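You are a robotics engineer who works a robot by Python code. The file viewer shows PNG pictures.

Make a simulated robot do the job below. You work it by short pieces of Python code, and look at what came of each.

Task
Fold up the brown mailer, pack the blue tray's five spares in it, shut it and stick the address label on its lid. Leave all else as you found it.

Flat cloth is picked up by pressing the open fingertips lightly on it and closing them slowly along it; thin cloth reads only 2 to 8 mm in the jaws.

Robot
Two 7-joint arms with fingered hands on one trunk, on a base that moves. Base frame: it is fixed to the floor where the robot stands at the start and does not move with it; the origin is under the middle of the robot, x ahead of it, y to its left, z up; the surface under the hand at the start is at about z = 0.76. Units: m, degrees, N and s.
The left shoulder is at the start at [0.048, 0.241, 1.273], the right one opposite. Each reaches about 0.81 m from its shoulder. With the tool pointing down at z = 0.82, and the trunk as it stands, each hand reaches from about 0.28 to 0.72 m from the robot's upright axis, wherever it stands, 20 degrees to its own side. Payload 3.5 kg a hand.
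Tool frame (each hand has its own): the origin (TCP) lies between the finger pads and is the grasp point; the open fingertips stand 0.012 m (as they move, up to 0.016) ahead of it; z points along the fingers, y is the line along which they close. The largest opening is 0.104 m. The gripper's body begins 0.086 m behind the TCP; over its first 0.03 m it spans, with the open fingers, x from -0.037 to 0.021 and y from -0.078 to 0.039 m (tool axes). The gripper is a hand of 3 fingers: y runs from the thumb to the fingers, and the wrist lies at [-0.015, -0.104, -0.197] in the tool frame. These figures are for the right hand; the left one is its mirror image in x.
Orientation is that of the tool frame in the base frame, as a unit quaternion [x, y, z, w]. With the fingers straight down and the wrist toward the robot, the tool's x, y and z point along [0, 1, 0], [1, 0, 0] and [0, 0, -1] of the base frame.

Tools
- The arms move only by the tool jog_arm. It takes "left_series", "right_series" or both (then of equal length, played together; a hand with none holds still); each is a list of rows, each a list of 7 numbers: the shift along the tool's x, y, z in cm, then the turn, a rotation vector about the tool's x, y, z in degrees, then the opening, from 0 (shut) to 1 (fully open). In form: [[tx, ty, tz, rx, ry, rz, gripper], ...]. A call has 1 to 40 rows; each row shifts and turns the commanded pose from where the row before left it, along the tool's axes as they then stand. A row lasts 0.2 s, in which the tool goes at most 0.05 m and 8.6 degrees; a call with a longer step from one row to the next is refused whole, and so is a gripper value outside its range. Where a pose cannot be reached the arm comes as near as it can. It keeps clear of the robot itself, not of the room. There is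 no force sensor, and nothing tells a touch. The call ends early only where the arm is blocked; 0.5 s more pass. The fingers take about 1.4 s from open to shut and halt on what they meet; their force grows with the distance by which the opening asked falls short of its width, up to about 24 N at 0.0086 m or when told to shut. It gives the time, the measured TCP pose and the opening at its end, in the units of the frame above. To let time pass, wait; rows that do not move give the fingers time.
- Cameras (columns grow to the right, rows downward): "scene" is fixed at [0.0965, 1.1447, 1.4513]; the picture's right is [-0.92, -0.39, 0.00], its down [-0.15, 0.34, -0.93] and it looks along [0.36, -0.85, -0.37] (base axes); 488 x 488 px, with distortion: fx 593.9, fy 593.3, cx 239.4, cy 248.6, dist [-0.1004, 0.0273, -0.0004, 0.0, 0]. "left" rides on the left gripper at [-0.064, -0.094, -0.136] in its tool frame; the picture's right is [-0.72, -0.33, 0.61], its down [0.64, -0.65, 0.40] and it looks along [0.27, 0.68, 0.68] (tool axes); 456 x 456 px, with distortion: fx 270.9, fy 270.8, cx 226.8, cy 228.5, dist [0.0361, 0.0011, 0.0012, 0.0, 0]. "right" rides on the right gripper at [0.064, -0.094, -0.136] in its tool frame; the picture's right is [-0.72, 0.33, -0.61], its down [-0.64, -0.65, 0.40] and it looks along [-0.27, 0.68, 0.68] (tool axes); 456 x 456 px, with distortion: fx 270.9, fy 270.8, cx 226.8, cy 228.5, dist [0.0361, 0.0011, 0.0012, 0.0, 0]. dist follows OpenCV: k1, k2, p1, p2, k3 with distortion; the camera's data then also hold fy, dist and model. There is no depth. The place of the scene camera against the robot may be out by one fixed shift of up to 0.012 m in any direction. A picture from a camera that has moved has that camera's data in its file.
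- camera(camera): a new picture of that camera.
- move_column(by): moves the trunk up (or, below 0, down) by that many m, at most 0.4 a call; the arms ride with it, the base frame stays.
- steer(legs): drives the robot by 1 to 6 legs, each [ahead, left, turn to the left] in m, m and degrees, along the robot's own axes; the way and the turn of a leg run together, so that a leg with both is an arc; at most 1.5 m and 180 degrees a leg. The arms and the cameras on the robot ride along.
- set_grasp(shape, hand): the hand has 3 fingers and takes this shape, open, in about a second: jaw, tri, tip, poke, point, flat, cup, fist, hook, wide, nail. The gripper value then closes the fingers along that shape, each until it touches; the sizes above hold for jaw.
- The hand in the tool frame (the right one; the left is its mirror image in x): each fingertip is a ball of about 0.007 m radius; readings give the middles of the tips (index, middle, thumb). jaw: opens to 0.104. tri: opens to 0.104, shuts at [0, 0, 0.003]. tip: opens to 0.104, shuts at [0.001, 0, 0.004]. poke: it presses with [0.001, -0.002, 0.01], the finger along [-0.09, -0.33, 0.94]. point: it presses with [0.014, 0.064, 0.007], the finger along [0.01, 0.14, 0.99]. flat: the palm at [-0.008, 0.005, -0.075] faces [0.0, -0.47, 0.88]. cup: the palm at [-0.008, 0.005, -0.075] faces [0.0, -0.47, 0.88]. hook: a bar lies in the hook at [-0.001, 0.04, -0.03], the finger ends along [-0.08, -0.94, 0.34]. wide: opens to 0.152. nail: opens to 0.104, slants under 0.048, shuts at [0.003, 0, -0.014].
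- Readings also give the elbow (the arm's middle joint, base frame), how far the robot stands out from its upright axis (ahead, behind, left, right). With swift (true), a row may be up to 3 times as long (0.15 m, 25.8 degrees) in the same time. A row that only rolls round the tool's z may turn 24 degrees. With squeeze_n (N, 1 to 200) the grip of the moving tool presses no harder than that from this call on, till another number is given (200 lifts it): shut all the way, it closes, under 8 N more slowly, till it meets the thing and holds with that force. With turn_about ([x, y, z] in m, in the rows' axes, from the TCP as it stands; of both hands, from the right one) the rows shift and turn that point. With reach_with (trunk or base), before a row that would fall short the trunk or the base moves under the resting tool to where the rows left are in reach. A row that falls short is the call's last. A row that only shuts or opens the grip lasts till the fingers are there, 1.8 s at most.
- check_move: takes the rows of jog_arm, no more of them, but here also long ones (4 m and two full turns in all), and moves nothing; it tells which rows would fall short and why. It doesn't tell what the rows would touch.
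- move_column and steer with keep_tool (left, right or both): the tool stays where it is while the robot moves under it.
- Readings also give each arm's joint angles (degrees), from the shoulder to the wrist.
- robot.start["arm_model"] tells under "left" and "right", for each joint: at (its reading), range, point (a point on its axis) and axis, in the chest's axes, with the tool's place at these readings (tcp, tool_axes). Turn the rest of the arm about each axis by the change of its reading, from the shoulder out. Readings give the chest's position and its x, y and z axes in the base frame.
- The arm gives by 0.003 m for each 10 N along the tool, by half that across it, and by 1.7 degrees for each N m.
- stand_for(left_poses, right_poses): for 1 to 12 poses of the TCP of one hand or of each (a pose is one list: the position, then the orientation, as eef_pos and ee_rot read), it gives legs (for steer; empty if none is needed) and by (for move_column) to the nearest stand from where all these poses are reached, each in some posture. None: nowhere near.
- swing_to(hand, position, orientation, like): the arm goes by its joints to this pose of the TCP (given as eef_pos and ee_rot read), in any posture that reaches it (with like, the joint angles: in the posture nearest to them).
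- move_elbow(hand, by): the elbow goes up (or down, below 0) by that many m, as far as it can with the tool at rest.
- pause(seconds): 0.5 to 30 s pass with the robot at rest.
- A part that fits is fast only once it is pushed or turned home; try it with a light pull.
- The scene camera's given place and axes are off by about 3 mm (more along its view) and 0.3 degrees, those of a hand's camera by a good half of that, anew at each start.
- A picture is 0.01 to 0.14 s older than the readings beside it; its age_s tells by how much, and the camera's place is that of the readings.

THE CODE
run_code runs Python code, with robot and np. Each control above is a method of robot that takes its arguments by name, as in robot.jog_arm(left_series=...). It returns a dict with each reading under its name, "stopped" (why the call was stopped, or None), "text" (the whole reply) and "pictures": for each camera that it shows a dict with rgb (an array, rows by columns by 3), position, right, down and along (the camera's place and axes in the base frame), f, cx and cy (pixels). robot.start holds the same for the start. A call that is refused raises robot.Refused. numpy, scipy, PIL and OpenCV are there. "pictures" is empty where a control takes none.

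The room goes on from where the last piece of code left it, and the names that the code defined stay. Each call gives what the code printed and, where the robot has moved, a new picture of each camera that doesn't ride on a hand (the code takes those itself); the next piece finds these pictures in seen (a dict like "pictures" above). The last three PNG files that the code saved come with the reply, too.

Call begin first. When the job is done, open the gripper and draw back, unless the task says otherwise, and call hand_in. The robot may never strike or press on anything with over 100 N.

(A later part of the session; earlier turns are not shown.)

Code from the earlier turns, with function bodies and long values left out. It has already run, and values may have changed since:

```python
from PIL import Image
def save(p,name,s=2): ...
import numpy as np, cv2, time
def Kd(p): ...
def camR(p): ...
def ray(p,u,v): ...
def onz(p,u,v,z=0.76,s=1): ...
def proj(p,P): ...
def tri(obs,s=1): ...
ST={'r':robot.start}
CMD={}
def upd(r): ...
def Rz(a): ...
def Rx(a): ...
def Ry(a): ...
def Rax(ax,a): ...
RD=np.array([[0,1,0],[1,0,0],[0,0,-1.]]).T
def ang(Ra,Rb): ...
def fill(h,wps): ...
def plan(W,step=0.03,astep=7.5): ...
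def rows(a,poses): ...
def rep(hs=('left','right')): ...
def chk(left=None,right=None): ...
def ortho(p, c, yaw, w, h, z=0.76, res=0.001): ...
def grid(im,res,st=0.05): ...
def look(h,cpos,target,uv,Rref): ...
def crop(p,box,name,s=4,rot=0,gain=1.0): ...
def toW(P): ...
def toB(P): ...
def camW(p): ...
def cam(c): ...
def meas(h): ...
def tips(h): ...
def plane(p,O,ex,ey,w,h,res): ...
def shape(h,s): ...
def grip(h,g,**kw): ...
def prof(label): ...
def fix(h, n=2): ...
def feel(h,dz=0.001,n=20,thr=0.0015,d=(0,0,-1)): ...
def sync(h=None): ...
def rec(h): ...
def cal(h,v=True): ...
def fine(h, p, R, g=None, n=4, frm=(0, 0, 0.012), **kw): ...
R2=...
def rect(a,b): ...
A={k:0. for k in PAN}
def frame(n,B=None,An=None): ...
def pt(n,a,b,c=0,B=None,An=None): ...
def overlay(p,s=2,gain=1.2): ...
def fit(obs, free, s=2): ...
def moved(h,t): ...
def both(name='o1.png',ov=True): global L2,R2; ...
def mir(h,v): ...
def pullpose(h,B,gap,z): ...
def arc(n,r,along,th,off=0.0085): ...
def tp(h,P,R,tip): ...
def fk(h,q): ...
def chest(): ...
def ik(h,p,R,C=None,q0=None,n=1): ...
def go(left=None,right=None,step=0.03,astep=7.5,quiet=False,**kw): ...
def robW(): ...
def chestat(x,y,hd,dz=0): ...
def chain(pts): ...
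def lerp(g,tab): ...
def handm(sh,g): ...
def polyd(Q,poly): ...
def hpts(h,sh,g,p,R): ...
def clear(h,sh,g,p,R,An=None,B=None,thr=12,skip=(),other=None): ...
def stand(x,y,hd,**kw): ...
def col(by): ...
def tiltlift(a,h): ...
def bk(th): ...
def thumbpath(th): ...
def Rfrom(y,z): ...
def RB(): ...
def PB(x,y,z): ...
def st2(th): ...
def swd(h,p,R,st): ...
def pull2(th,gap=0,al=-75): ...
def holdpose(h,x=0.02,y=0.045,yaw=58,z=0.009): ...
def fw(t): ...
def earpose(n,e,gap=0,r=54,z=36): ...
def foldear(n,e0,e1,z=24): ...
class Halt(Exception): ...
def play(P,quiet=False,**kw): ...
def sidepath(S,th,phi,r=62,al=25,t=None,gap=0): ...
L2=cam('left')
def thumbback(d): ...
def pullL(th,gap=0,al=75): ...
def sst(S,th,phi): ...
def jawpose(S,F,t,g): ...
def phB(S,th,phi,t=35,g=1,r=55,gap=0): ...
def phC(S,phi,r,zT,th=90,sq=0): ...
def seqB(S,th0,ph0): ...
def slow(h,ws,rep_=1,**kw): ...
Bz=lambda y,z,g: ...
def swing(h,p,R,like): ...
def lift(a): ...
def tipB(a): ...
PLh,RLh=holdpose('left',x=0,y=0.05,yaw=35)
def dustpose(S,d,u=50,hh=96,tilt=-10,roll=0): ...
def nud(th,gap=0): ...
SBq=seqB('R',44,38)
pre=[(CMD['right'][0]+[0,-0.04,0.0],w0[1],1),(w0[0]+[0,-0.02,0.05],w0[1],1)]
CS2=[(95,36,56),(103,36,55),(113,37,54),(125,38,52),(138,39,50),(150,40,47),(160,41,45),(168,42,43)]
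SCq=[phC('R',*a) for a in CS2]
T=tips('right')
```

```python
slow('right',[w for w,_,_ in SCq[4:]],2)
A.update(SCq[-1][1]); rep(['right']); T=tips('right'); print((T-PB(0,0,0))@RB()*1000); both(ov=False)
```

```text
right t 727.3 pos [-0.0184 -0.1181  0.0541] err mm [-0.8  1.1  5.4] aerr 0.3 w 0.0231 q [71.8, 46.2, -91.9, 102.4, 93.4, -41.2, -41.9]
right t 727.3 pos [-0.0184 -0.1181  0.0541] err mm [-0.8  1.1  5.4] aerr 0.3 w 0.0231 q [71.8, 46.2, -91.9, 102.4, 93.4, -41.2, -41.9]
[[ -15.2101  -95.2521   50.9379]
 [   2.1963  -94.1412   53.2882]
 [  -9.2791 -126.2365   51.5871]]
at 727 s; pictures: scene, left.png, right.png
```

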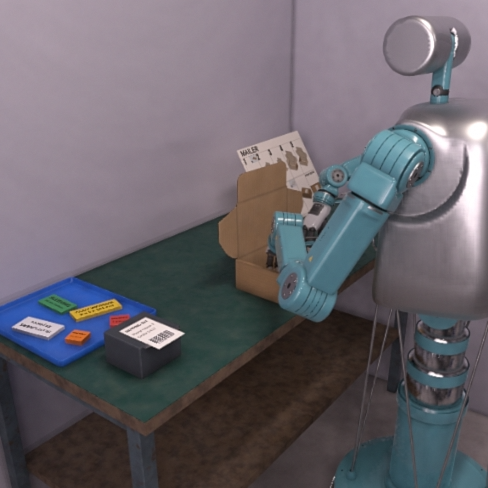

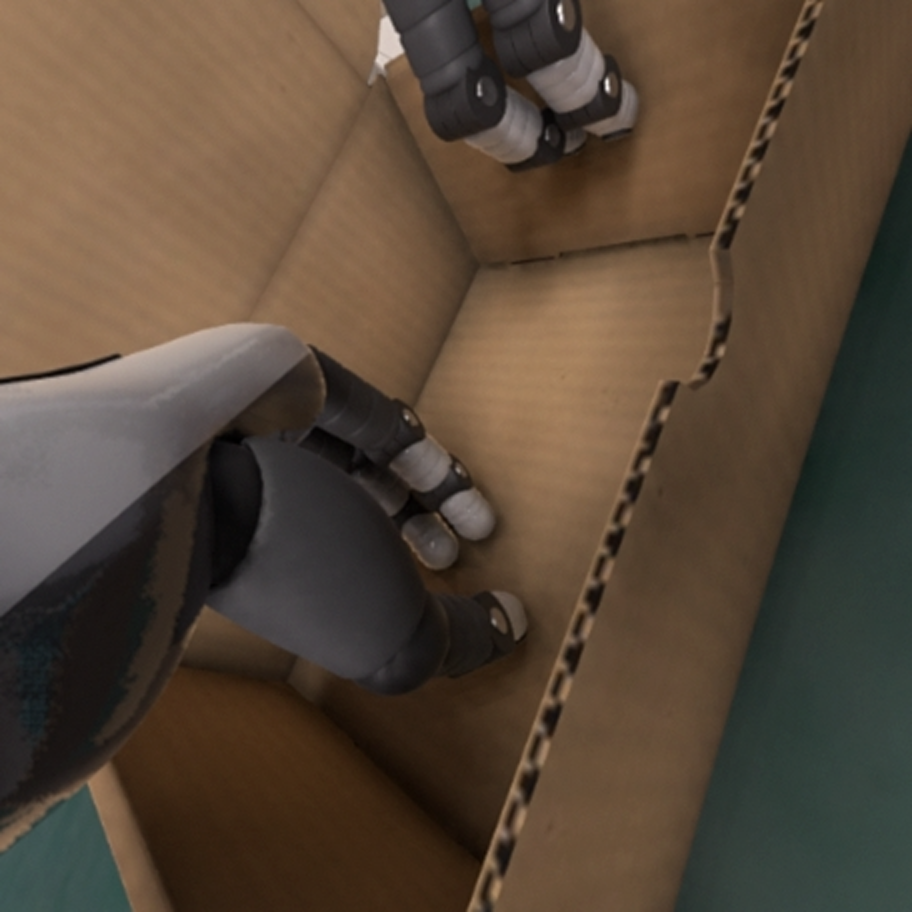

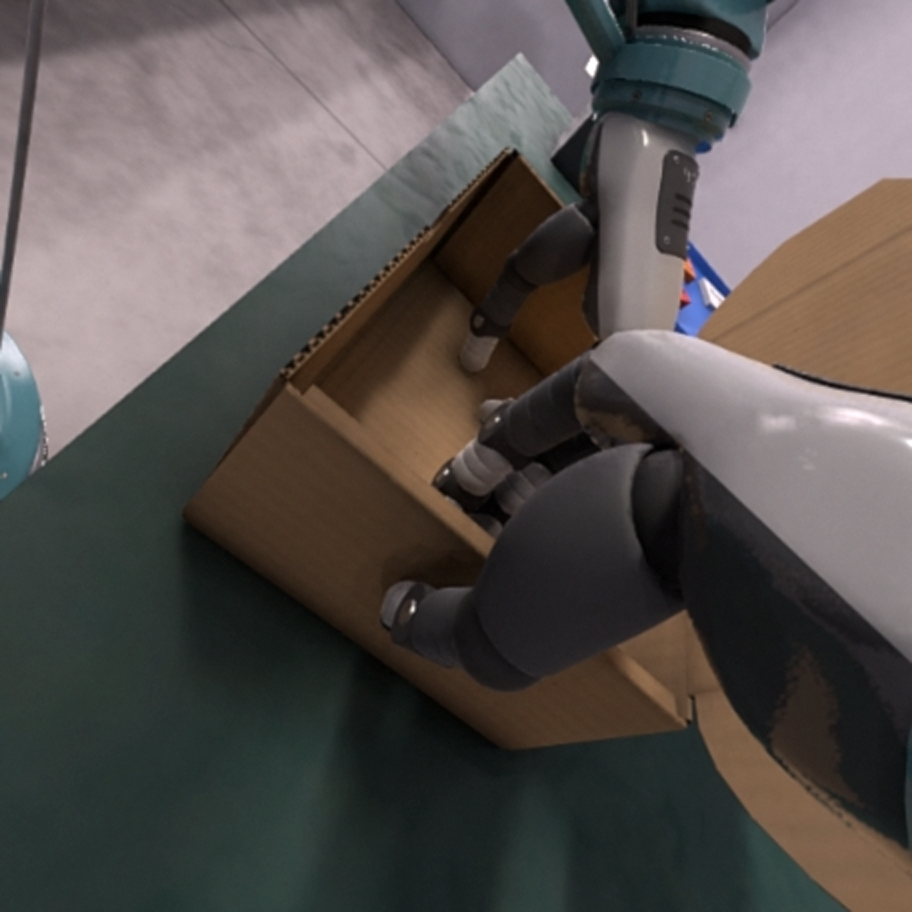

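```python
RvR=RB()@Rz(90)@RD
slow('right',[(PB(-0.008,-0.110,0.054),RvR,0.3)],5)
rep(['right'])
go(right=[(PB(-0.008,-0.107,0.038),RvR,0.33),(PB(-0.008,-0.106,0.022),RvR,0.33)],step=0.006)
print((tips('right')-PB(0,0,0))@RB()*1000)
slow('right',[(PB(-0.008,-0.109,0.022),RvR,0.2),(PB(-0.008,-0.112,0.022),RvR,0.1),(PB(-0.008,-0.115,0.022),RvR,0.0)],4,squeeze_n=200)
upd(robot.pause(seconds=0.6)); rep(['right']); print((tips('right')-PB(0,0,0))@RB()*1000); both(ov=False)
```

```text
right t 728.7 pos [-0.0169 -0.1158  0.057 ] err mm [0.6 1.1 3. ] aerr 0.4 w 0.0321 q [73.4, 45.2, -92.6, 103.0, 90.9, -42.9, -38.0]
right t 728.7 pos [-0.0169 -0.1158  0.057 ] err mm [0.6 1.1 3. ] aerr 0.4 w 0.0321 q [73.4, 45.2, -92.6, 103.0, 90.9, -42.9, -38.0]
right t 730.4 pos [-0.0158 -0.1119  0.0236] err mm [1.5 1.  1.6] aerr 0.4 w 0.033 q [69.7, 42.8, -93.1, 98.5, 90.1, -40.4, -41.0]
[[ -12.4863  -84.5585   21.0361]
 [   4.0184  -83.55     21.6663]
 [  -6.717  -126.6916   21.4504]]
right t 734.0 pos [-0.0171 -0.1221  0.0217] err mm [ 0.6 -0.1 -0.3] aerr 0.4 w 0.0117 q [69.3, 44.0, -92.8, 98.6, 90.9, -40.7, -42.6]
right t 734.6 pos [-0.0172 -0.122   0.0217] err mm [ 0.5 -0.  -0.3] aerr 0.4 w 0.0116 q [69.3, 44.0, -92.8, 98.6, 91.0, -40.7, -42.6]
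[[ -12.3768 -105.669    19.4139]
 [   3.224  -105.2544   18.9519]
 [  -7.6733 -124.5939   21.1061]]
at 735 s; pictures: scene, left.png, right.png
```

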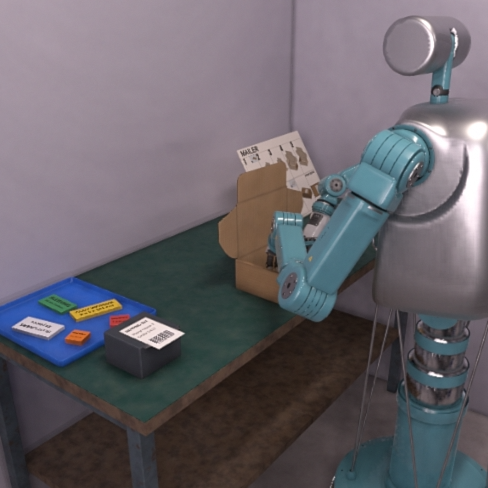

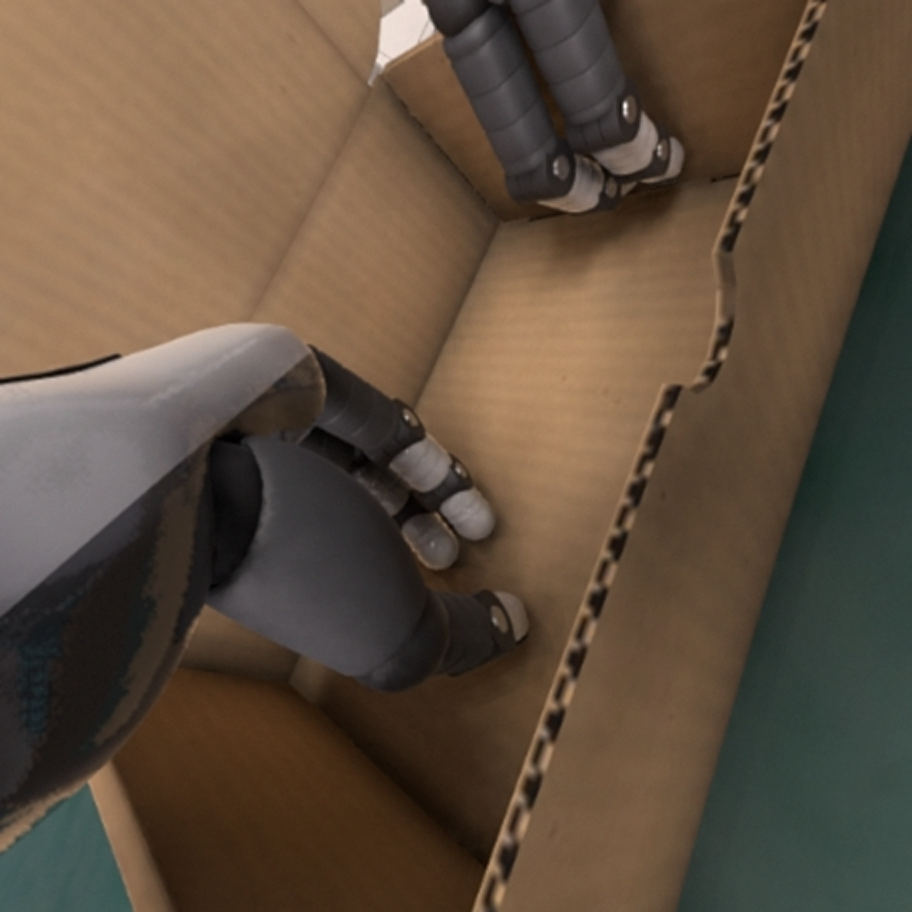

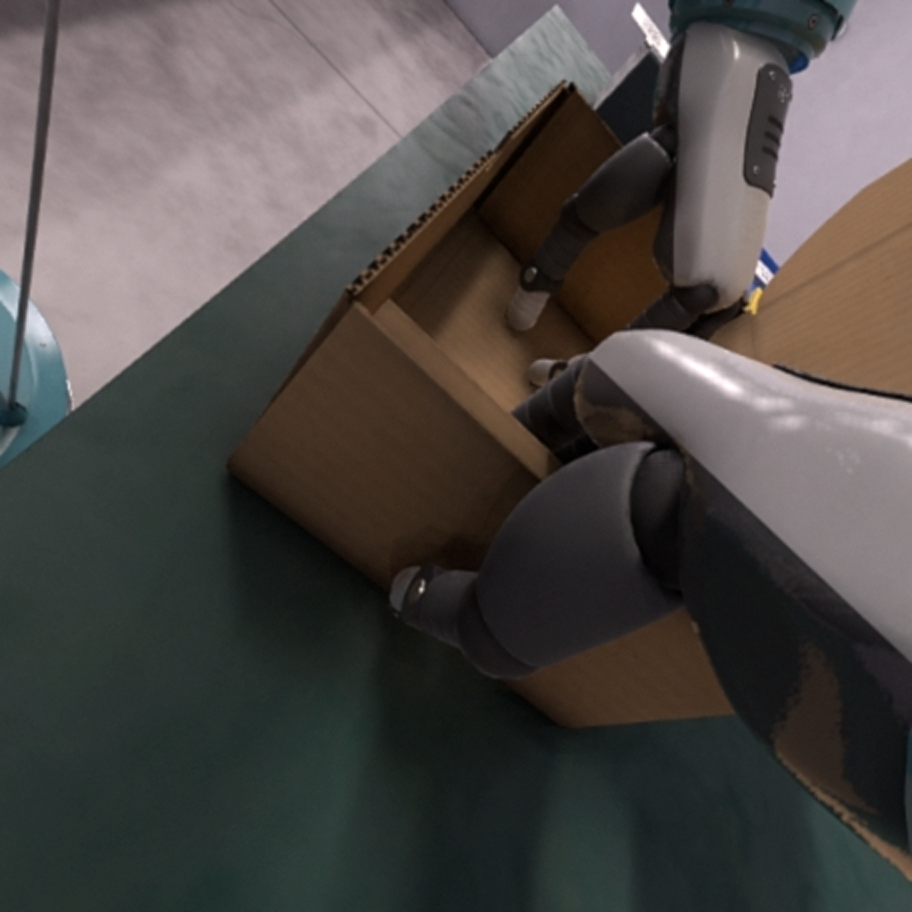

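```python
grip('right',0.32)
go(right=[(PB(-0.008,-0.115,0.06),RvR,0.32),(PB(-0.008,-0.115,0.12),RvR,0.32)],step=0.015)
go(right=[(PB(-0.04,-0.17,0.16),RB()@Rz(65)@RD,0.32)])
A.update(outR=90,strR=90,inR=90,earFR=90,earBR=90)
rep(); both(ov=False); crop(L2,) if False else None
```

```text
right t 737.6 pos [-0.0162 -0.1191  0.1221] err mm [1.5 2.8 2.1] aerr 0.3 w 0.0318 q [79.4, 48.6, -89.0, 109.7, 93.7, -49.3, -33.2]
right t 738.9 pos [-0.0485 -0.1748  0.1608] err mm [3.8 0.5 0.8] aerr 0.3 w 0.0318 q [80.5, 66.0, -87.3, 130.3, 73.7, -47.7, 4.0]
left t 738.9 pos [-0.0011  0.0381  0.0151] err mm [ 0.3 -0.3  6.1] aerr 0.2 w 0.0209 q [27.2, 21.3, -46.9, 107.6, 21.6, -67.8, 12.6]
right t 738.9 pos [-0.0485 -0.1748  0.1608] err mm [3.8 0.5 0.8] aerr 0.3 w 0.0318 q [80.5, 66.0, -87.3, 130.3, 73.7, -47.7, 4.0]
at 739 s; pictures: scene, left.png, right.png
```

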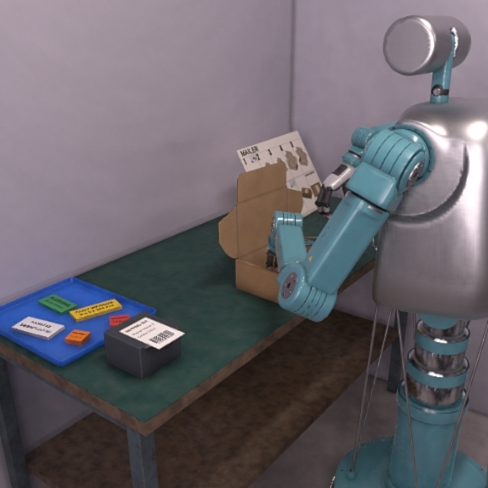

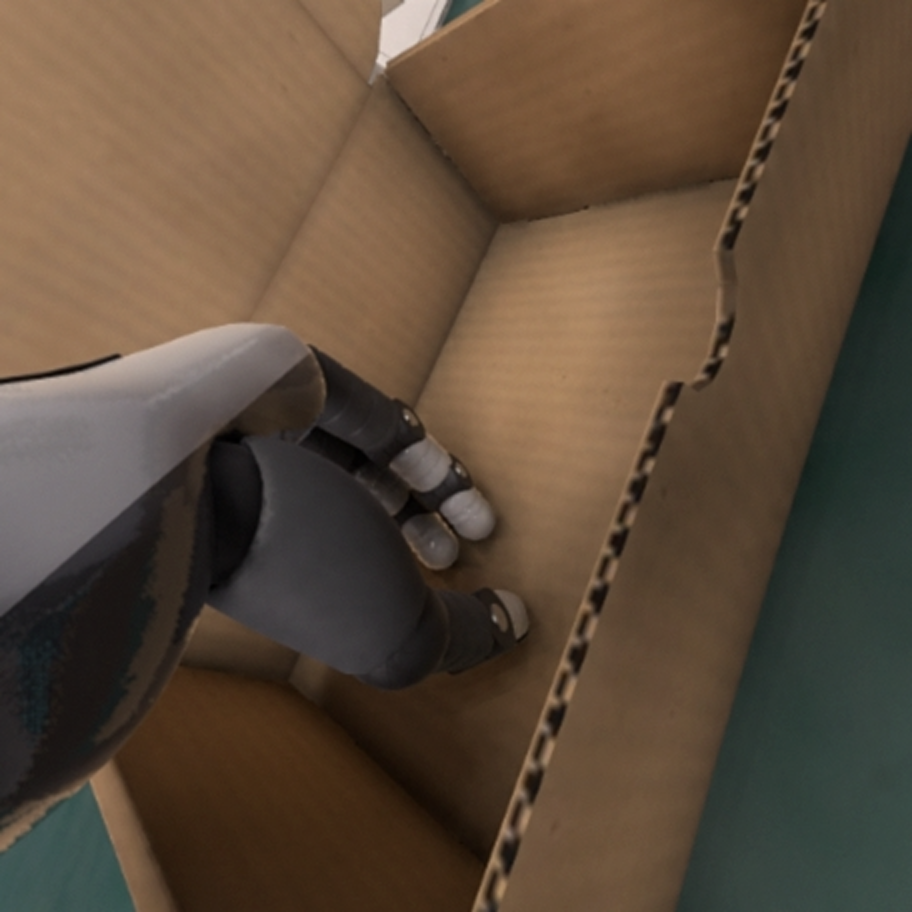

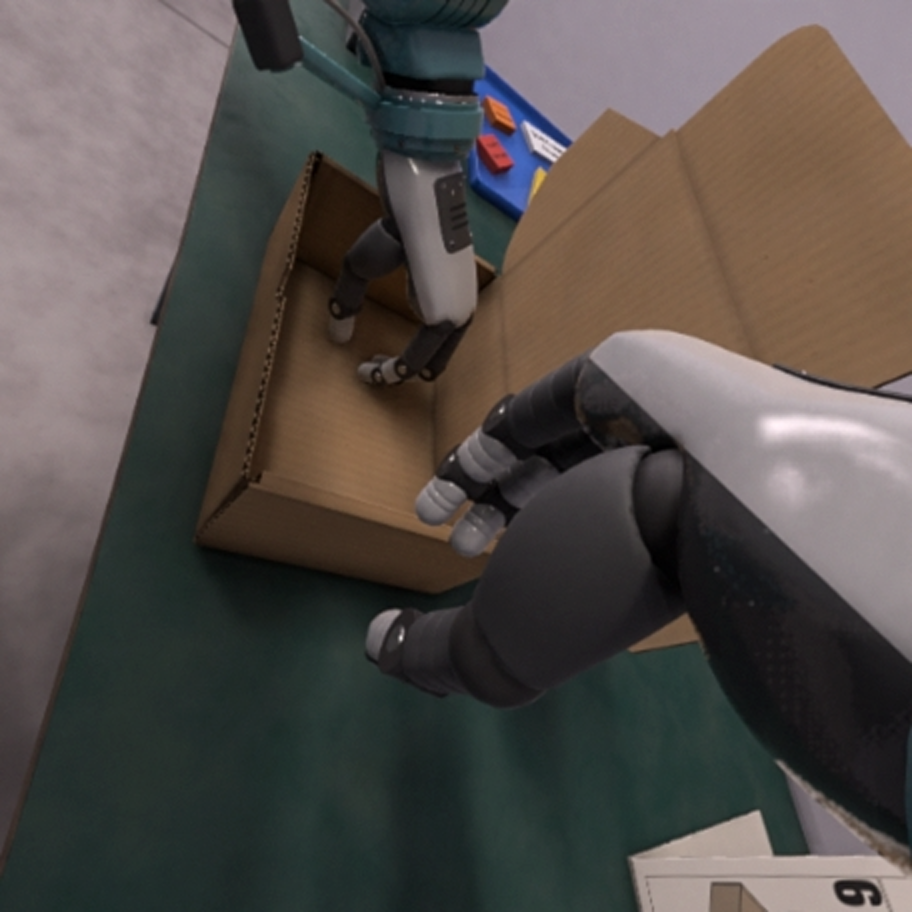

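```python
wl=[(PLh+[0,0,0.06],RLh,0.2),(PLh+[-0.02,0.01,0.135],RLh,0.2),([-0.04,0.2,0.17],Rz(-25)@RD,0.6),([0.0,0.33,0.18],Rz(-10)@Ry(-10)@RD,1)]
wr=[([-0.06,-0.25,0.17],Rz(45)@RD,0.6),([-0.06,-0.33,0.17],Rz(25)@RD,1)]
r=chk(left=wl); r=chk(right=wr)
go(left=wl); go(right=wr); rep(); both()
```

```text
every row is in reach
left fingertips at the last pose, as now bent (base frame): [[0.647, 0.049, 0.94], [0.654, 0.064, 0.94], [0.617, 0.068, 0.935]]
every row is in reach
right fingertips at the last pose, as now bent (base frame): [[0.44, -0.553, 0.927], [0.442, -0.57, 0.927], [0.393, -0.569, 0.928]]
left t 742.8 pos [-0.0006  0.332   0.1832] err mm [-0.6  2.   3.2] aerr 0.2 w 0.104 q [-0.2, 51.7, 11.9, 133.0, 46.1, -71.3, 18.4]
right t 744.5 pos [-0.0548 -0.33    0.1696] err mm [ 5.2  0.  -0.4] aerr 0.3 w 0.0971 q [75.5, 93.9, -84.3, 135.4, 63.8, -43.0, 25.9]
left t 744.5 pos [-0.0006  0.3319  0.183 ] err mm [-0.6  1.9  3. ] aerr 0.2 w 0.104 q [-0.2, 51.6, 11.9, 133.1, 46.1, -71.3, 18.4]
right t 744.5 pos [-0.0548 -0.33    0.1696] err mm [ 5.2  0.  -0.4] aerr 0.3 w 0.0971 q [75.5, 93.9, -84.3, 135.4, 63.8, -43.0, 25.9]
at 745 s; pictures: scene, left.png, right.png
```

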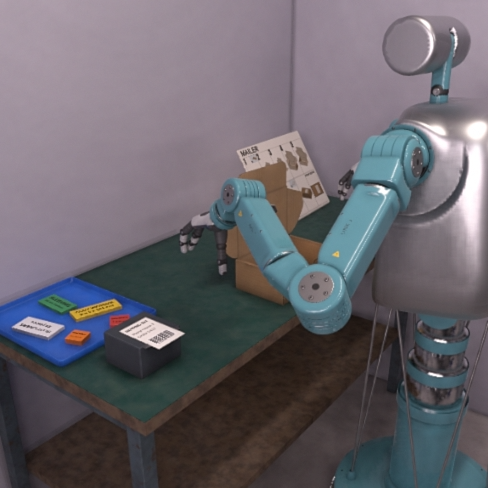

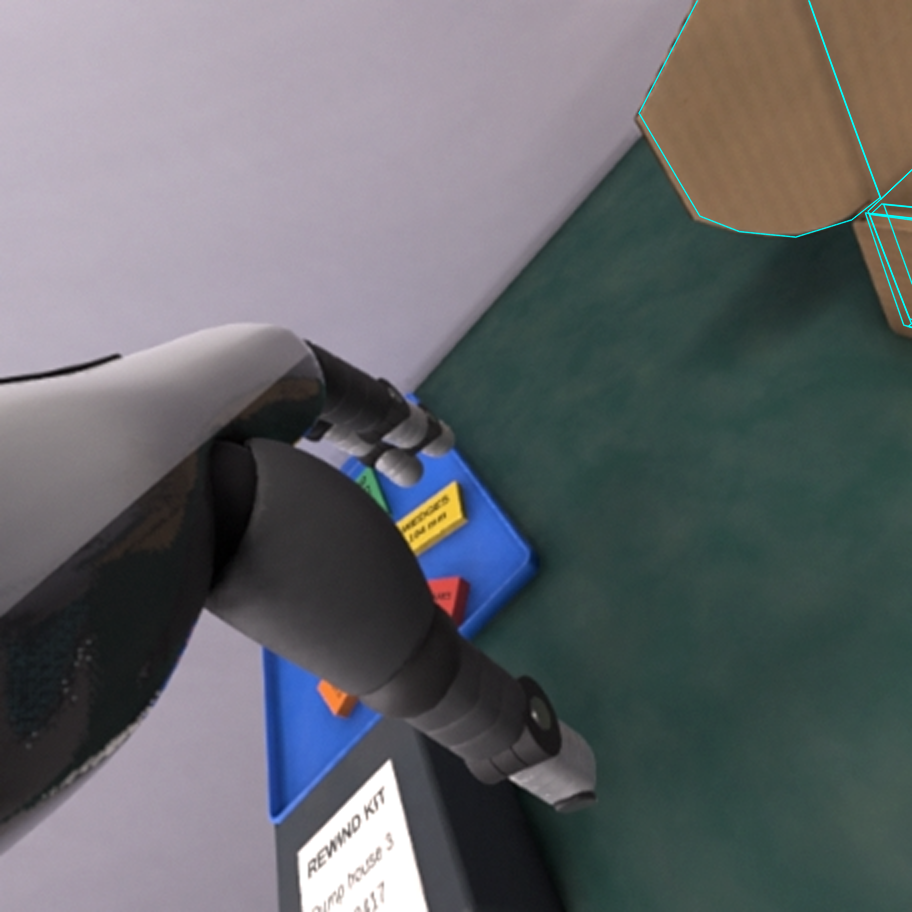

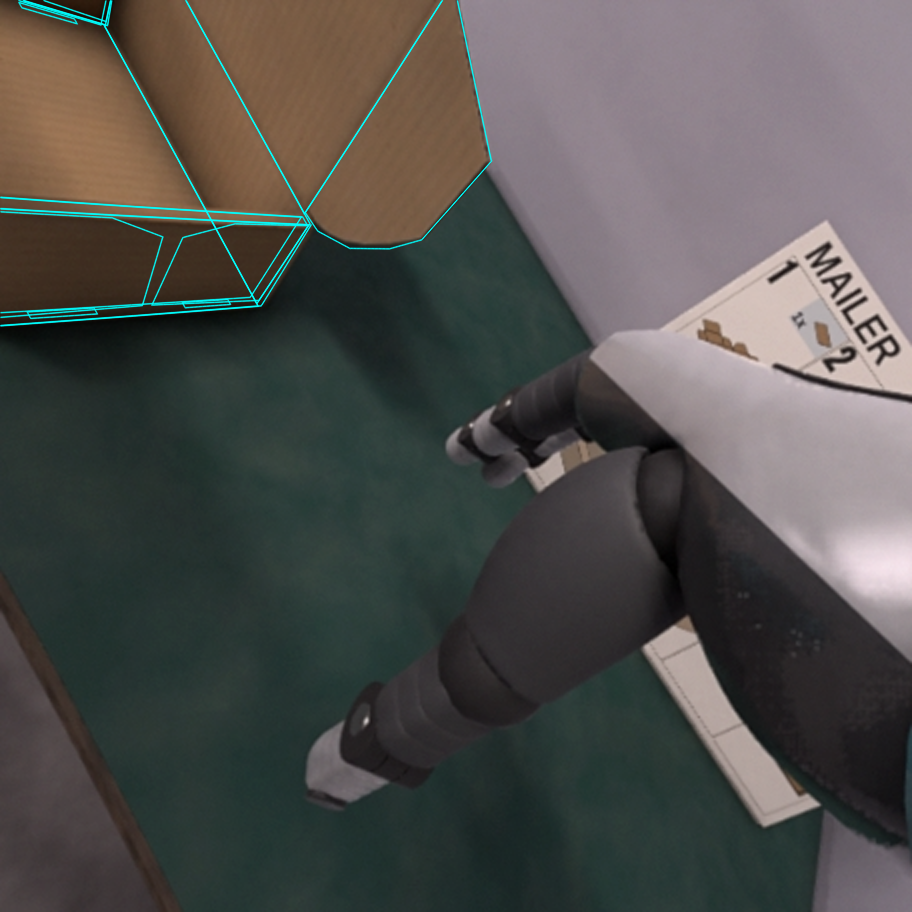

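```python
go(right=[([-0.075,-0.36,0.17],Rz(25)@RD,0.2)])
stand(-0.42,0.22,0)
print(chest()[0])
st=(*robW()[0],robW()[1])
for cp,uv in [([0.17,0.47,0.30],(330,130)),([0.14,0.45,0.28],(330,130)),([0.10,0.5,0.3],(320,130))]:
    p,R=look('left',cp,[0.3,0.5,0],uv,Rz(20)@RD); print(np.round(p,3),np.round(R[:,2],2),swd('left',p,R,st))
```

```text
right t 748.0 pos [-0.0735 -0.3594  0.1724] err mm [1.5 0.6 2.4] aerr 0.3 w 0.0514 q [77.2, 101.3, -85.9, 135.5, 71.3, -39.8, 15.9]
stand (array([-0.4237,  0.221 ]), 0.1999999999999993) None []
[-0.3733  0.2247  0.4331]
[0.173 0.569 0.152] [-0.4   0.01 -0.91] 0.5229841449581836
[0.156 0.557 0.139] [-0.3   0.05 -0.95] 0.4828330540869011
[0.135 0.583 0.147] [-0.25 -0.05 -0.97] 0.4575150245935226
at 751 s; pictures: scene
```

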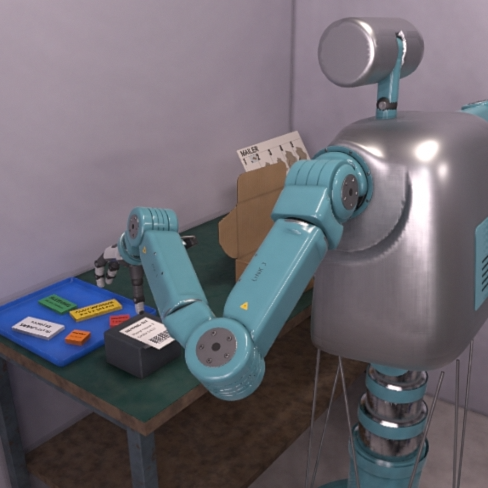

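```python
v1=look('left',[0.17,0.47,0.30],[0.3,0.5,0],(330,130),Rz(20)@RD)
v2=look('left',[0.13,0.33,0.24],[0.3,0.5,0],(340,150),Rz(35)@RD)
print(np.round(v2[0],3),v2[1][:,2])
r=chk(left=[(*v1,0.2),(*v2,0.2)])
go(left=[(*v1,0.2)]); upd(robot.pause(seconds=0.7)); V1=cam('left'); save(V1,'v1.png')
go(left=[(*v2,0.2)]); upd(robot.pause(seconds=0.7)); V2=cam('left'); save(V2,'v2.png')
```

```text
[0.132 0.469 0.13 ] [-0.1179  0.2015 -0.9724]
every row is in reach
left fingertips at the last pose, as now bent (base frame): [[0.849, 0.191, 0.891], [0.84, 0.206, 0.894], [0.747, 0.133, 0.885]]
left t 752.4 pos [0.1734 0.5654 0.1559] err mm [ 0.  -3.4  3.6] aerr 0.4 w 0.0248 q [66.2, 26.0, -32.1, 64.2, 26.4, -101.8, 29.3]
left t 754.8 pos [0.1333 0.4702 0.1338] err mm [1.2 0.8 4.1] aerr 0.2 w 0.0211 q [46.3, 7.7, -28.8, 89.2, -21.2, -113.9, 53.7]
at 756 s; pictures: scene, v1.png, v2.png
```

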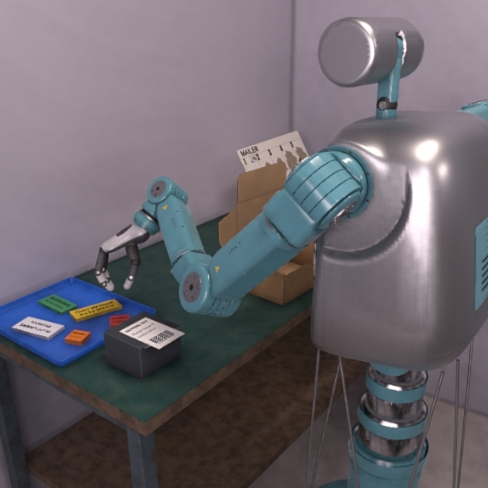

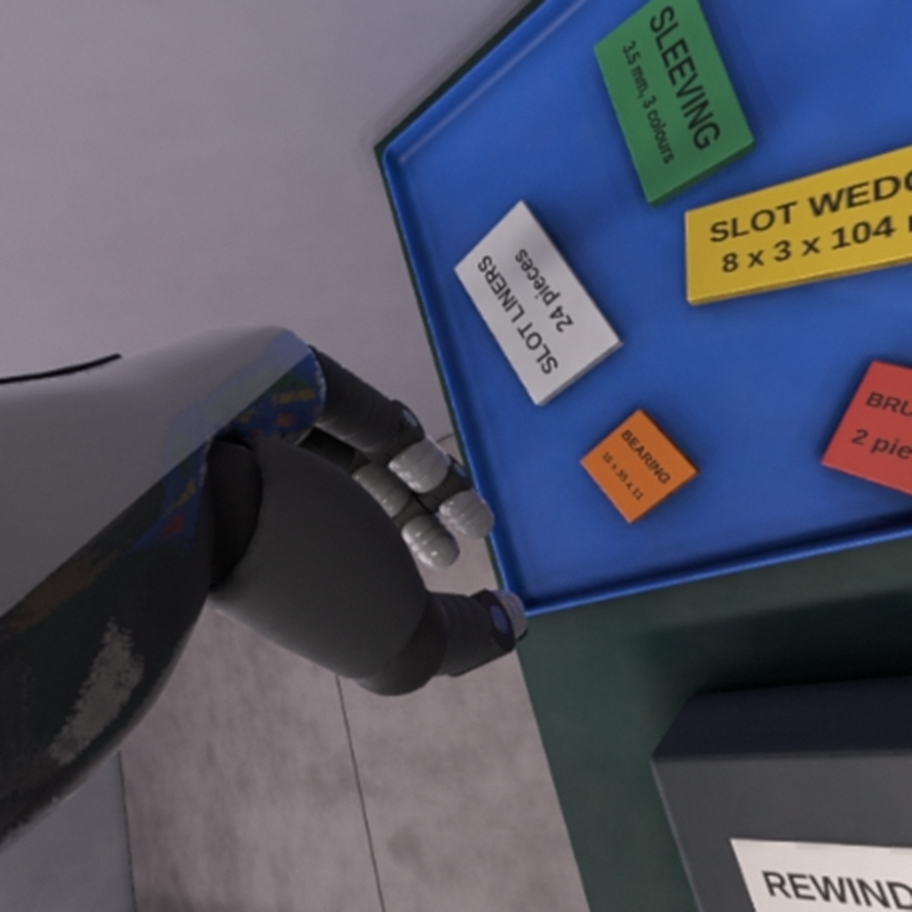

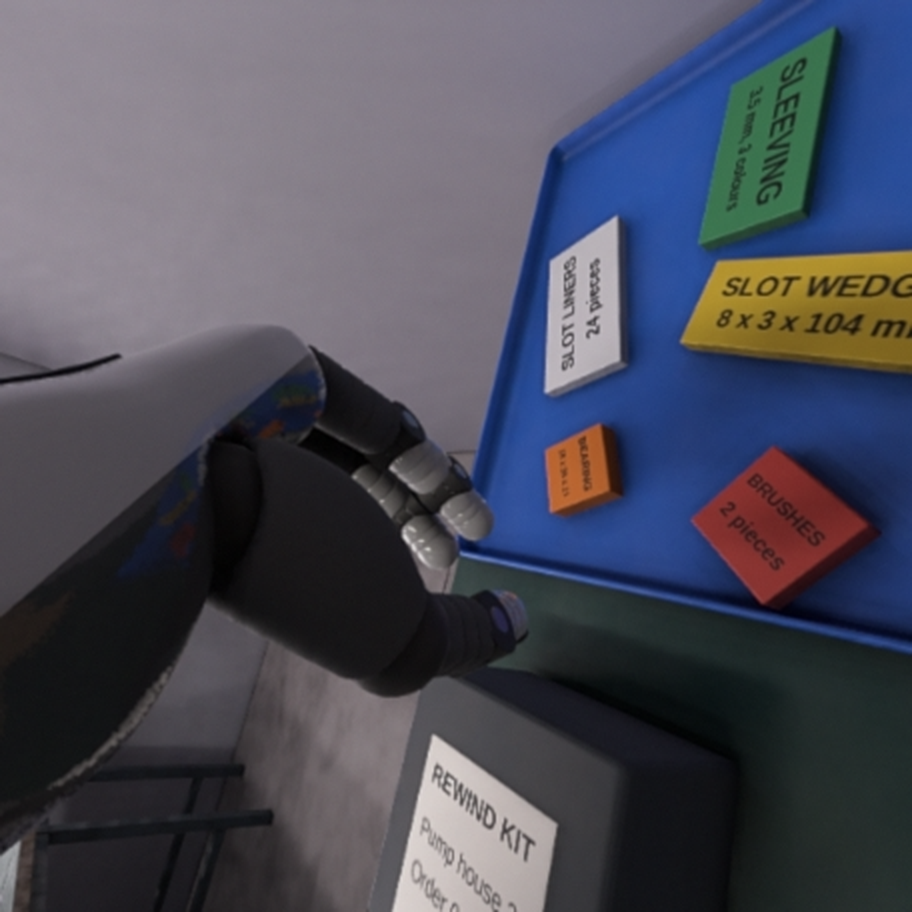

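```python
C={'white':[((521,200),(618,216)),((621,345),(621,361)),((538,405),(546,393)),((455,270),(550,261))],
'orange':[((640,410),(601,424)),((697,472),(611,492)),((630,521),(551,512)),((581,461),(546,451))],
'green':[((595,47),(731,86)),((648,201),(700,243)),((753,140),(806,208))],
'yellow':[((686,213),(717,261)),((689,301),(682,341))],
'red':[((874,361),(772,446)),((821,460),(692,520))]}
for k,v in C.items():
    print(k)
    for a,b in v: print('  ',tri([(V1,*a),(V2,*b)],2))
v3=look('left',[0.17,0.40,0.30],[0.28,0.44,0],(330,130),Rz(10)@RD)
go(left=[(*v3,0.2)]); upd(robot.pause(seconds=0.7)); V3=cam('left'); save(V3,'v3.png')
```

```text
white
   (array([0.3741, 0.5571, 0.0109]), [0.00017197995519398256, 0.00017197995519391165])
   (array([0.2649, 0.5314, 0.0117]), [0.0011954164274913571, 0.0011954164274913428])
   (array([0.2526, 0.5869, 0.0127]), [0.0003386887535083788, 0.0003386887535084582])
   (array([0.3589, 0.6119, 0.0133]), [0.00044948953841259935, 0.00044948953841272843])
orange
   (array([0.2261, 0.5335, 0.0157]), [2.084914468792845e-05, 2.084914468788019e-05])
   (array([0.187 , 0.519 , 0.0147]), [1.6844872784456605e-05, 1.6844872784384675e-05])
   (array([0.1733, 0.5578, 0.016 ]), [0.0001067478073389406, 0.00010674780733899123])
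   (array([0.2116, 0.5723, 0.0159]), [0.0003446780654091833, 0.00034467806540924704])
green
   (array([0.4242, 0.4904, 0.0139]), [0.00032525801738220866, 0.0003252580173822063])
   (array([0.3293, 0.4943, 0.0106]), [0.00011822352807567394, 0.00011822352807561658])
   (array([0.3288, 0.4443, 0.0083]), [0.00027825518177611823, 0.0002782551817760572])
yellow
   (array([0.3109, 0.4804, 0.0142]), [0.00044211980638998515, 0.0004421198063900032])
   (array([0.2696, 0.4937, 0.0123]), [0.0007248451984717206, 0.0007248451984717026])
red
   (array([0.2083, 0.4402, 0.0179]), [0.00020932797249023706, 0.00020932797249026639])
   (array([0.1754, 0.4707, 0.0161]), [0.0003639679863864864, 0.0003639679863865183])
left t 757.1 pos [0.1752 0.5104 0.163 ] err mm [0.3 0.3 2.5] aerr 0.3 w 0.0211 q [65.5, 10.5, -19.9, 60.7, 4.4, -108.0, 17.5]
at 758 s; pictures: scene, v3.png
```

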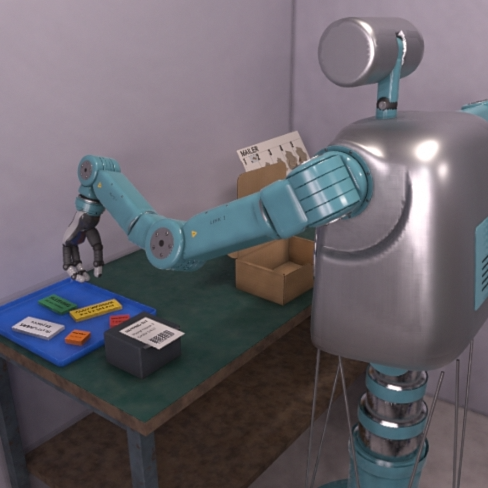

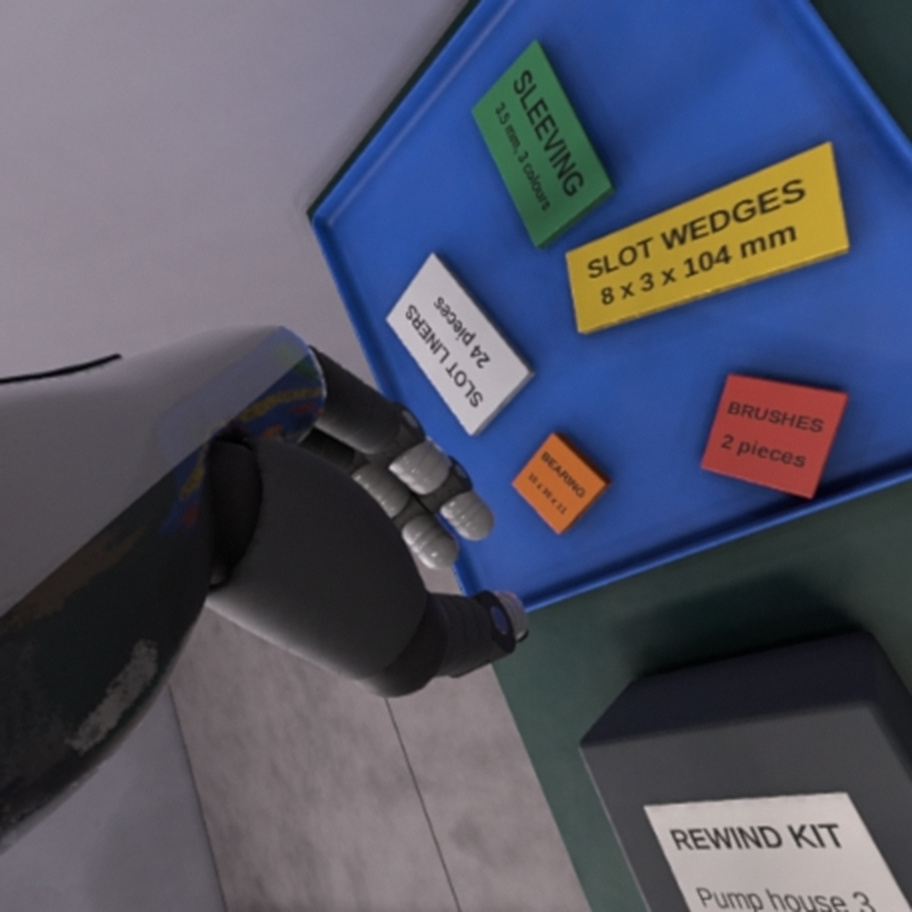

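```python
C3={'white':([(433,252),(533,374),(472,434),(386,321)],0.0122),'orange':([(554,432),(609,484),(560,532),(512,483)],0.0156),
'green':([(473,110),(536,245),(613,187),(535,40)],0.0115),'yellow':([(567,254),(580,331),(849,248),(830,142)],0.013),'red':([(729,373),(701,465),(811,497),(848,394)],0.017)}
SP={}
for k,(px,z) in C3.items():
    P=np.array([onz(V3,u,v,z,2) for u,v in px]); c=P.mean(0)
    e1=((P[1]-P[0])+(P[2]-P[3]))/2; e2=((P[3]-P[0])+(P[2]-P[1]))/2
    SP[k]=dict(c=c,P=P)
    print(k,np.round(c,4),'e1',round(np.linalg.norm(e1)*1000,1),round(np.degrees(np.arctan2(e1[1],e1[0])),1),'e2',round(np.linalg.norm(e2)*1000,1),round(np.degrees(np.arctan2(e2[1],e2[0])),1)); print(np.round(P[:,:2],4).tolist())
im=ortho(V3,(0.29,0.49),0,0.36,0.42,z=0.013,res=0.0005); Image.fromarray(np.clip(im*1.3,0,255).astype(np.uint8)).save('o.png')
Image.fromarray(cv2.resize(np.clip(np.asarray(V2['rgb'])[90:330,250:456]*1.4,0,255).astype(np.uint8),None,fx=4,fy=4,interpolation=cv2.INTER_CUBIC)).save('c.png')
```

```text
white [0.3113 0.5726 0.0122] e1 110.9 -166.1 e2 58.6 102.1
[[0.3722, 0.5569], [0.2628, 0.5309], [0.2522, 0.5875], [0.3582, 0.6149]]
orange [0.1985 0.5457 0.0156] e1 42.4 -158.3 e2 42.1 108.8
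[[0.2254, 0.5336], [0.1852, 0.5179], [0.1724, 0.5578], [0.211, 0.5734]]
green [0.375  0.4686 0.0115] e1 99.1 178.6 e2 48.7 -92.3
[[0.4248, 0.4913], [0.3272, 0.4945], [0.3238, 0.445], [0.4243, 0.4435]]
yellow [0.2706 0.4307 0.013 ] e1 44.3 162.6 e2 119.4 -107.8
[[0.3097, 0.481], [0.268, 0.4942], [0.231, 0.3805], [0.2739, 0.3672]]
red [0.1755 0.4391 0.017 ] e1 45.4 137.6 e2 45.9 -133.0
[[0.2077, 0.4406], [0.1744, 0.4711], [0.1429, 0.4377], [0.1767, 0.4069]]
at 758 s; pictures: o.png, c.png
```

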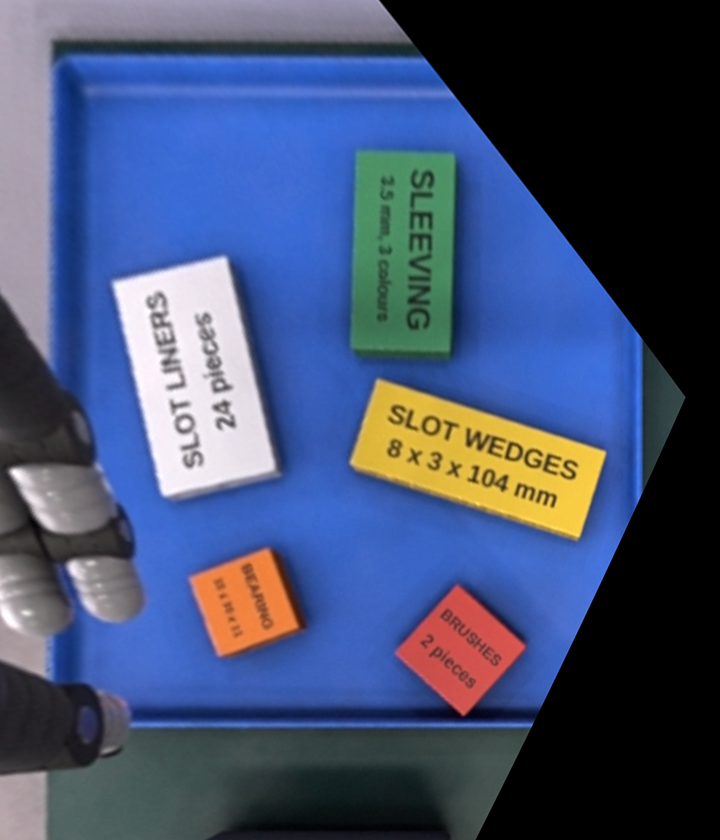

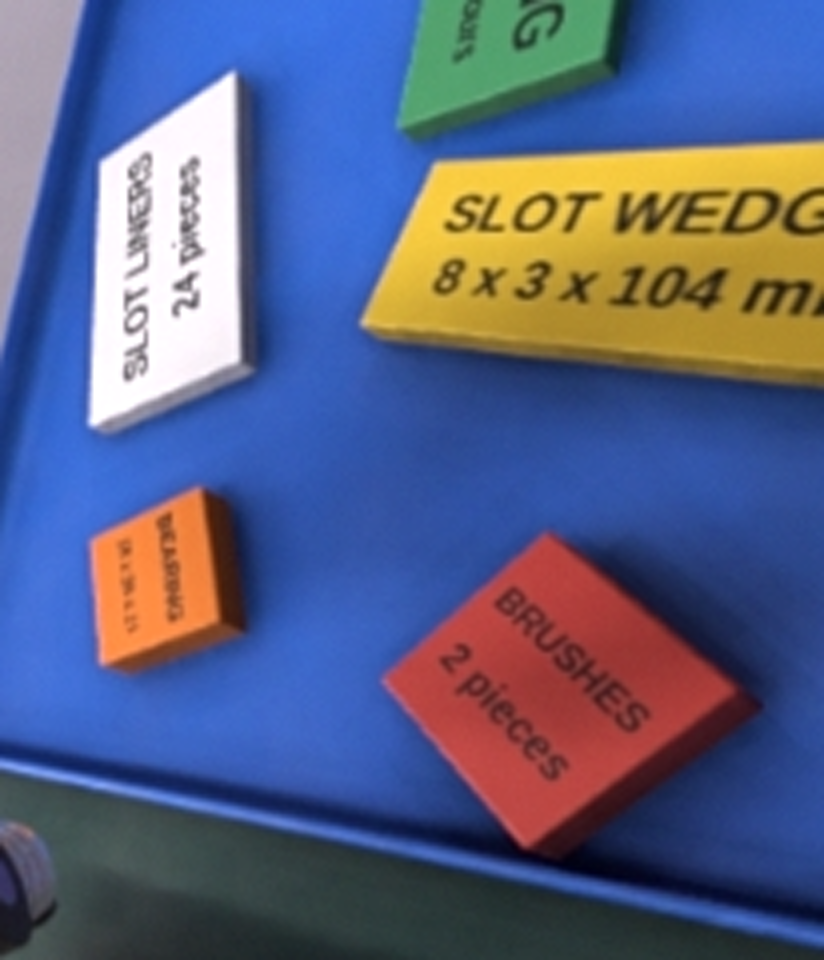

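```python
def botz(p,top,bot,z):
    t=onz(p,250+(top[0]+.5)/4-.5,90+(top[1]+.5)/4-.5,z,1)
    zs=np.linspace(-0.01,0.015,101); d=[np.linalg.norm(onz(p,250+(bot[0]+.5)/4-.5,90+(bot[1]+.5)/4-.5,zz,1)[:2]-t[:2]) for zz in zs]
    return round(zs[np.argmin(d)],4),round(min(d),4)
print(botz(V2,(240,362),(256,372),0.0122),botz(V2,(222,622),(246,630),0.0156),botz(V2,(743,692),(763,708),0.017),botz(V2,(612,58),(614,76),0.0115),botz(V2,(362,323),(374,339),0.013))
print('rim',tri([(V1,385,152),(V2,552,150),(V3,315,215)],2))
GR={'green':(-92,0.0487,0.0115),'white':(-77,0.0586,0.0122),'yellow':(-17.6,0.0443,0.013),'red':(-42.6,0.0455,0.017),'orange':(-70,0.0422,0.0156)}
def gpose(k,tilt=7,z=0.0135):
    c=SP[k]['c']; return np.array([c[0],c[1],z]),Rz(GR[k][0])@Rx(-tilt)@RD
for st in [(-0.40,0.40,-55,0),(-0.40,0.42,-55,-0.05),(-0.40,0.45,-60,-0.05)]:
    print(st,{k:round(swd('left',*gpose(k),st),3) for k in GR},[round(swd('left',PB(0.005,y,0.015),RB()@Rz(-90)@Rx(-7)@RD,st),3) for y in (-0.04,0.04)])
print(gpose('green')[1][:,2])
```

```text
(np.float64(0.0045), np.float64(0.0001)) (np.float64(0.0055), np.float64(0.0005)) (np.float64(0.0065), np.float64(0.0006)) (np.float64(0.0062), np.float64(0.0017)) (np.float64(0.0055), np.float64(0.0014))
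rim (array([0.4651, 0.6343, 0.0172]), [0.000444801240898932, 0.0013683313514243638, 0.001526739338093338])
(-0.4, 0.4, -55, 0) {'green': np.float64(0.626), 'white': np.float64(0.571), 'yellow': np.float64(0.41), 'red': np.float64(0.367), 'orange': np.float64(0.458)} [np.float64(0.524), np.float64(0.462)]
(-0.4, 0.42, -55, -0.05) {'green': np.float64(0.607), 'white': np.float64(0.547), 'yellow': np.float64(0.385), 'red': np.float64(0.336), 'orange': np.float64(0.428)} [np.float64(0.521), np.float64(0.456)]
(-0.4, 0.45, -60, -0.05) {'green': np.float64(0.6), 'white': np.float64(0.538), 'yellow': np.float64(0.379), 'red': np.float64(0.33), 'orange': np.float64(0.42)} [np.float64(0.527), np.float64(0.461)]
[-0.1218  0.0043 -0.9925]
at 758 s; pictures: none, as the robot has not moved
```

```python
def gpose(k,tilt=7,z=0.016):
    c=SP[k]['c']; return np.array([c[0],c[1],z]),Rz(GR[k][0])@Rx(tilt)@RD
for st in [(-0.40,0.40,-55,0),(-0.40,0.42,-55,-0.05),(-0.40,0.45,-60,-0.05),(-0.39,0.47,-65,-0.05)]:
    print(st,{k:float(round(swd('left',*gpose(k),st),3)) for k in GR},[float(round(swd('left',PB(0.005,y,0.015),RB()@Rz(-90)@Rx(7)@RD,st),3)) for y in (-0.04,0.04)])
    C=chestat(*st)
    for k in GR:
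        q,e,pts=ik('left',*gpose(k),C=C,q0=[40,30,-20,70,30,-70,0]); print('  ',k,np.round(q),round(e,1),np.round(pts[3],3))
    q,e,pts=ik('left',PB(0.005,-0.04,0.015),RB()@Rz(-90)@Rx(7)@RD,C=C,q0=[40,30,-20,70,30,-70,0]); print('   box',np.round(q),round(e,1),np.round(pts[3],3))
```

```text
(-0.4, 0.4, -55, 0) {'green': 0.58, 'white': 0.525, 'yellow': 0.395, 'red': 0.334, 'orange': 0.414} [0.503, 0.439]
   green [  35.   55.   20.   23.   71.  -78. -105.] 0.0 [0.103 0.545 0.295]
   white [ -5.  42.  57.  63.  69. -82. -86.] 0.0 [0.002 0.634 0.225]
   yellow [ -5.  24.  32. 106.  13. -71.  14.] 0.0 [-0.069  0.594  0.164]
   red [-25.  20.  36. 122.  32. -63.  -7.] 0.0 [-0.138  0.66   0.186]
   orange [-22.  21.  60. 101.  67. -77. -65.] 0.0 [-0.124  0.661  0.189]
   box [ 45.   9. -40.  72.  25. -60.  -5.] 0.0 [-0.024  0.336  0.203]
(-0.4, 0.42, -55, -0.05) {'green': 0.56, 'white': 0.5, 'yellow': 0.372, 'red': 0.303, 'orange': 0.382} [0.501, 0.433]
   green [ 26.  54.  25.  44.  71. -83. -91.] 0.0 [0.091 0.584 0.232]
   white [ -4.  42.  60.  73.  66. -88. -77.] 0.0 [0.003 0.651 0.173]
   yellow [ -1.  26.  32. 112.  13. -82.  15.] 0.0 [-0.049  0.601  0.117]
   red [-18.  19.  39. 129.  31. -77.  -7.] 0.0 [-0.124  0.654  0.121]
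   orange [-19.  22.  63. 110.  65. -85. -57.] 0.0 [-0.112  0.674  0.135]
   box [ 49.   6. -36.  73.  25. -67.  -6.] 0.0 [-0.025  0.333  0.169]
(-0.4, 0.45, -60, -0.05) {'green': 0.553, 'white': 0.491, 'yellow': 0.368, 'red': 0.298, 'orange': 0.374} [0.507, 0.439]
   green [ 18.  54.  35.  48.  70. -84. -88.] 0.0 [0.091 0.594 0.222]
   white [ -8.  39.  66.  77.  65. -89. -75.] 0.0 [0.003 0.658 0.167]
   yellow [ -4.  26.  35. 113.  12. -82.  18.] 0.0 [-0.041  0.614  0.119]
   red [-19.  16.  42. 130.  29. -77.  -6.] 0.0 [-0.119  0.659  0.119]
   orange [-22.  19.  66. 112.  65. -84. -55.] 0.0 [-0.111  0.685  0.136]
   box [ 51.   9. -36.  71.  26. -65.  -4.] 0.0 [-0.018  0.334  0.176]
(-0.39, 0.47, -65, -0.05) {'green': 0.54, 'white': 0.479, 'yellow': 0.355, 'red': 0.286, 'orange': 0.363} [0.502, 0.432]
   green [  7.  51.  49.  56.  68. -86. -85.] 0.0 [0.091 0.599 0.206]
   white [-13.  35.  73.  81.  66. -89. -74.] 0.0 [0.004 0.662 0.162]
   yellow [ -8.  23.  41. 116.  12. -83.  18.] 0.0 [-0.038  0.616  0.116]
   red [-25.  15.  45. 133.  29. -75.  -1.] 0.0 [-0.11   0.678  0.13 ]
   orange [-26.  15.  70. 115.  66. -83. -55.] 0.0 [-0.111  0.691  0.14 ]
   box [ 49.  12. -34.  73.  24. -66.  -2.] 0.0 [-0.006  0.334  0.173]
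at 758 s; pictures: none, as the robot has not moved
```

```python
go(left=[([0.16,0.50,0.15],Rz(-25)@RD,0.6)])
stand(-0.41,0.45,0.2,keep_tool='left'); rep()
stand(-0.41,0.45,-62,keep_tool='left'); rep()
print(chest()[0])
```

```text
left t 759.7 pos [0.1593 0.5007 0.15  ] err mm [-0.7  0.7  0. ] aerr 0.4 w 0.062 q [42.1, 23.7, -7.0, 92.6, 38.5, -87.3, -13.6]
stand (array([-0.4109,  0.4506]), 0.40000000000000036) None []
left t 765.0 pos [0.1586 0.4966 0.1508] err mm [0. 0. 0.] aerr 0.0 w 0.0622 q [46.0, 1.5, -27.8, 93.4, 16.3, -88.7, 8.0]
right t 765.0 pos [-0.0433  0.0978  0.1716] err mm [0. 0. 0.] aerr 0.0 w 0.02 q [77.1, 101.4, -86.1, 135.6, 71.0, -39.3, 16.1]
stand (array([-0.413 ,  0.4474]), -62.0) None []
left t 774.1 pos [0.1584 0.499  0.1512] err mm [0. 0. 0.] aerr 0.0 w 0.0622 q [-20.1, 16.1, 66.8, 139.7, 40.8, -95.2, 6.2]
right t 774.1 pos [-0.5489 -0.0386  0.1714] err mm [0. 0. 0.] aerr 0.0 w 0.02 q [77.1, 101.4, -86.1, 135.6, 71.0, -39.3, 16.1]
[-0.3862  0.405   0.4321]
at 774 s; pictures: scene
```

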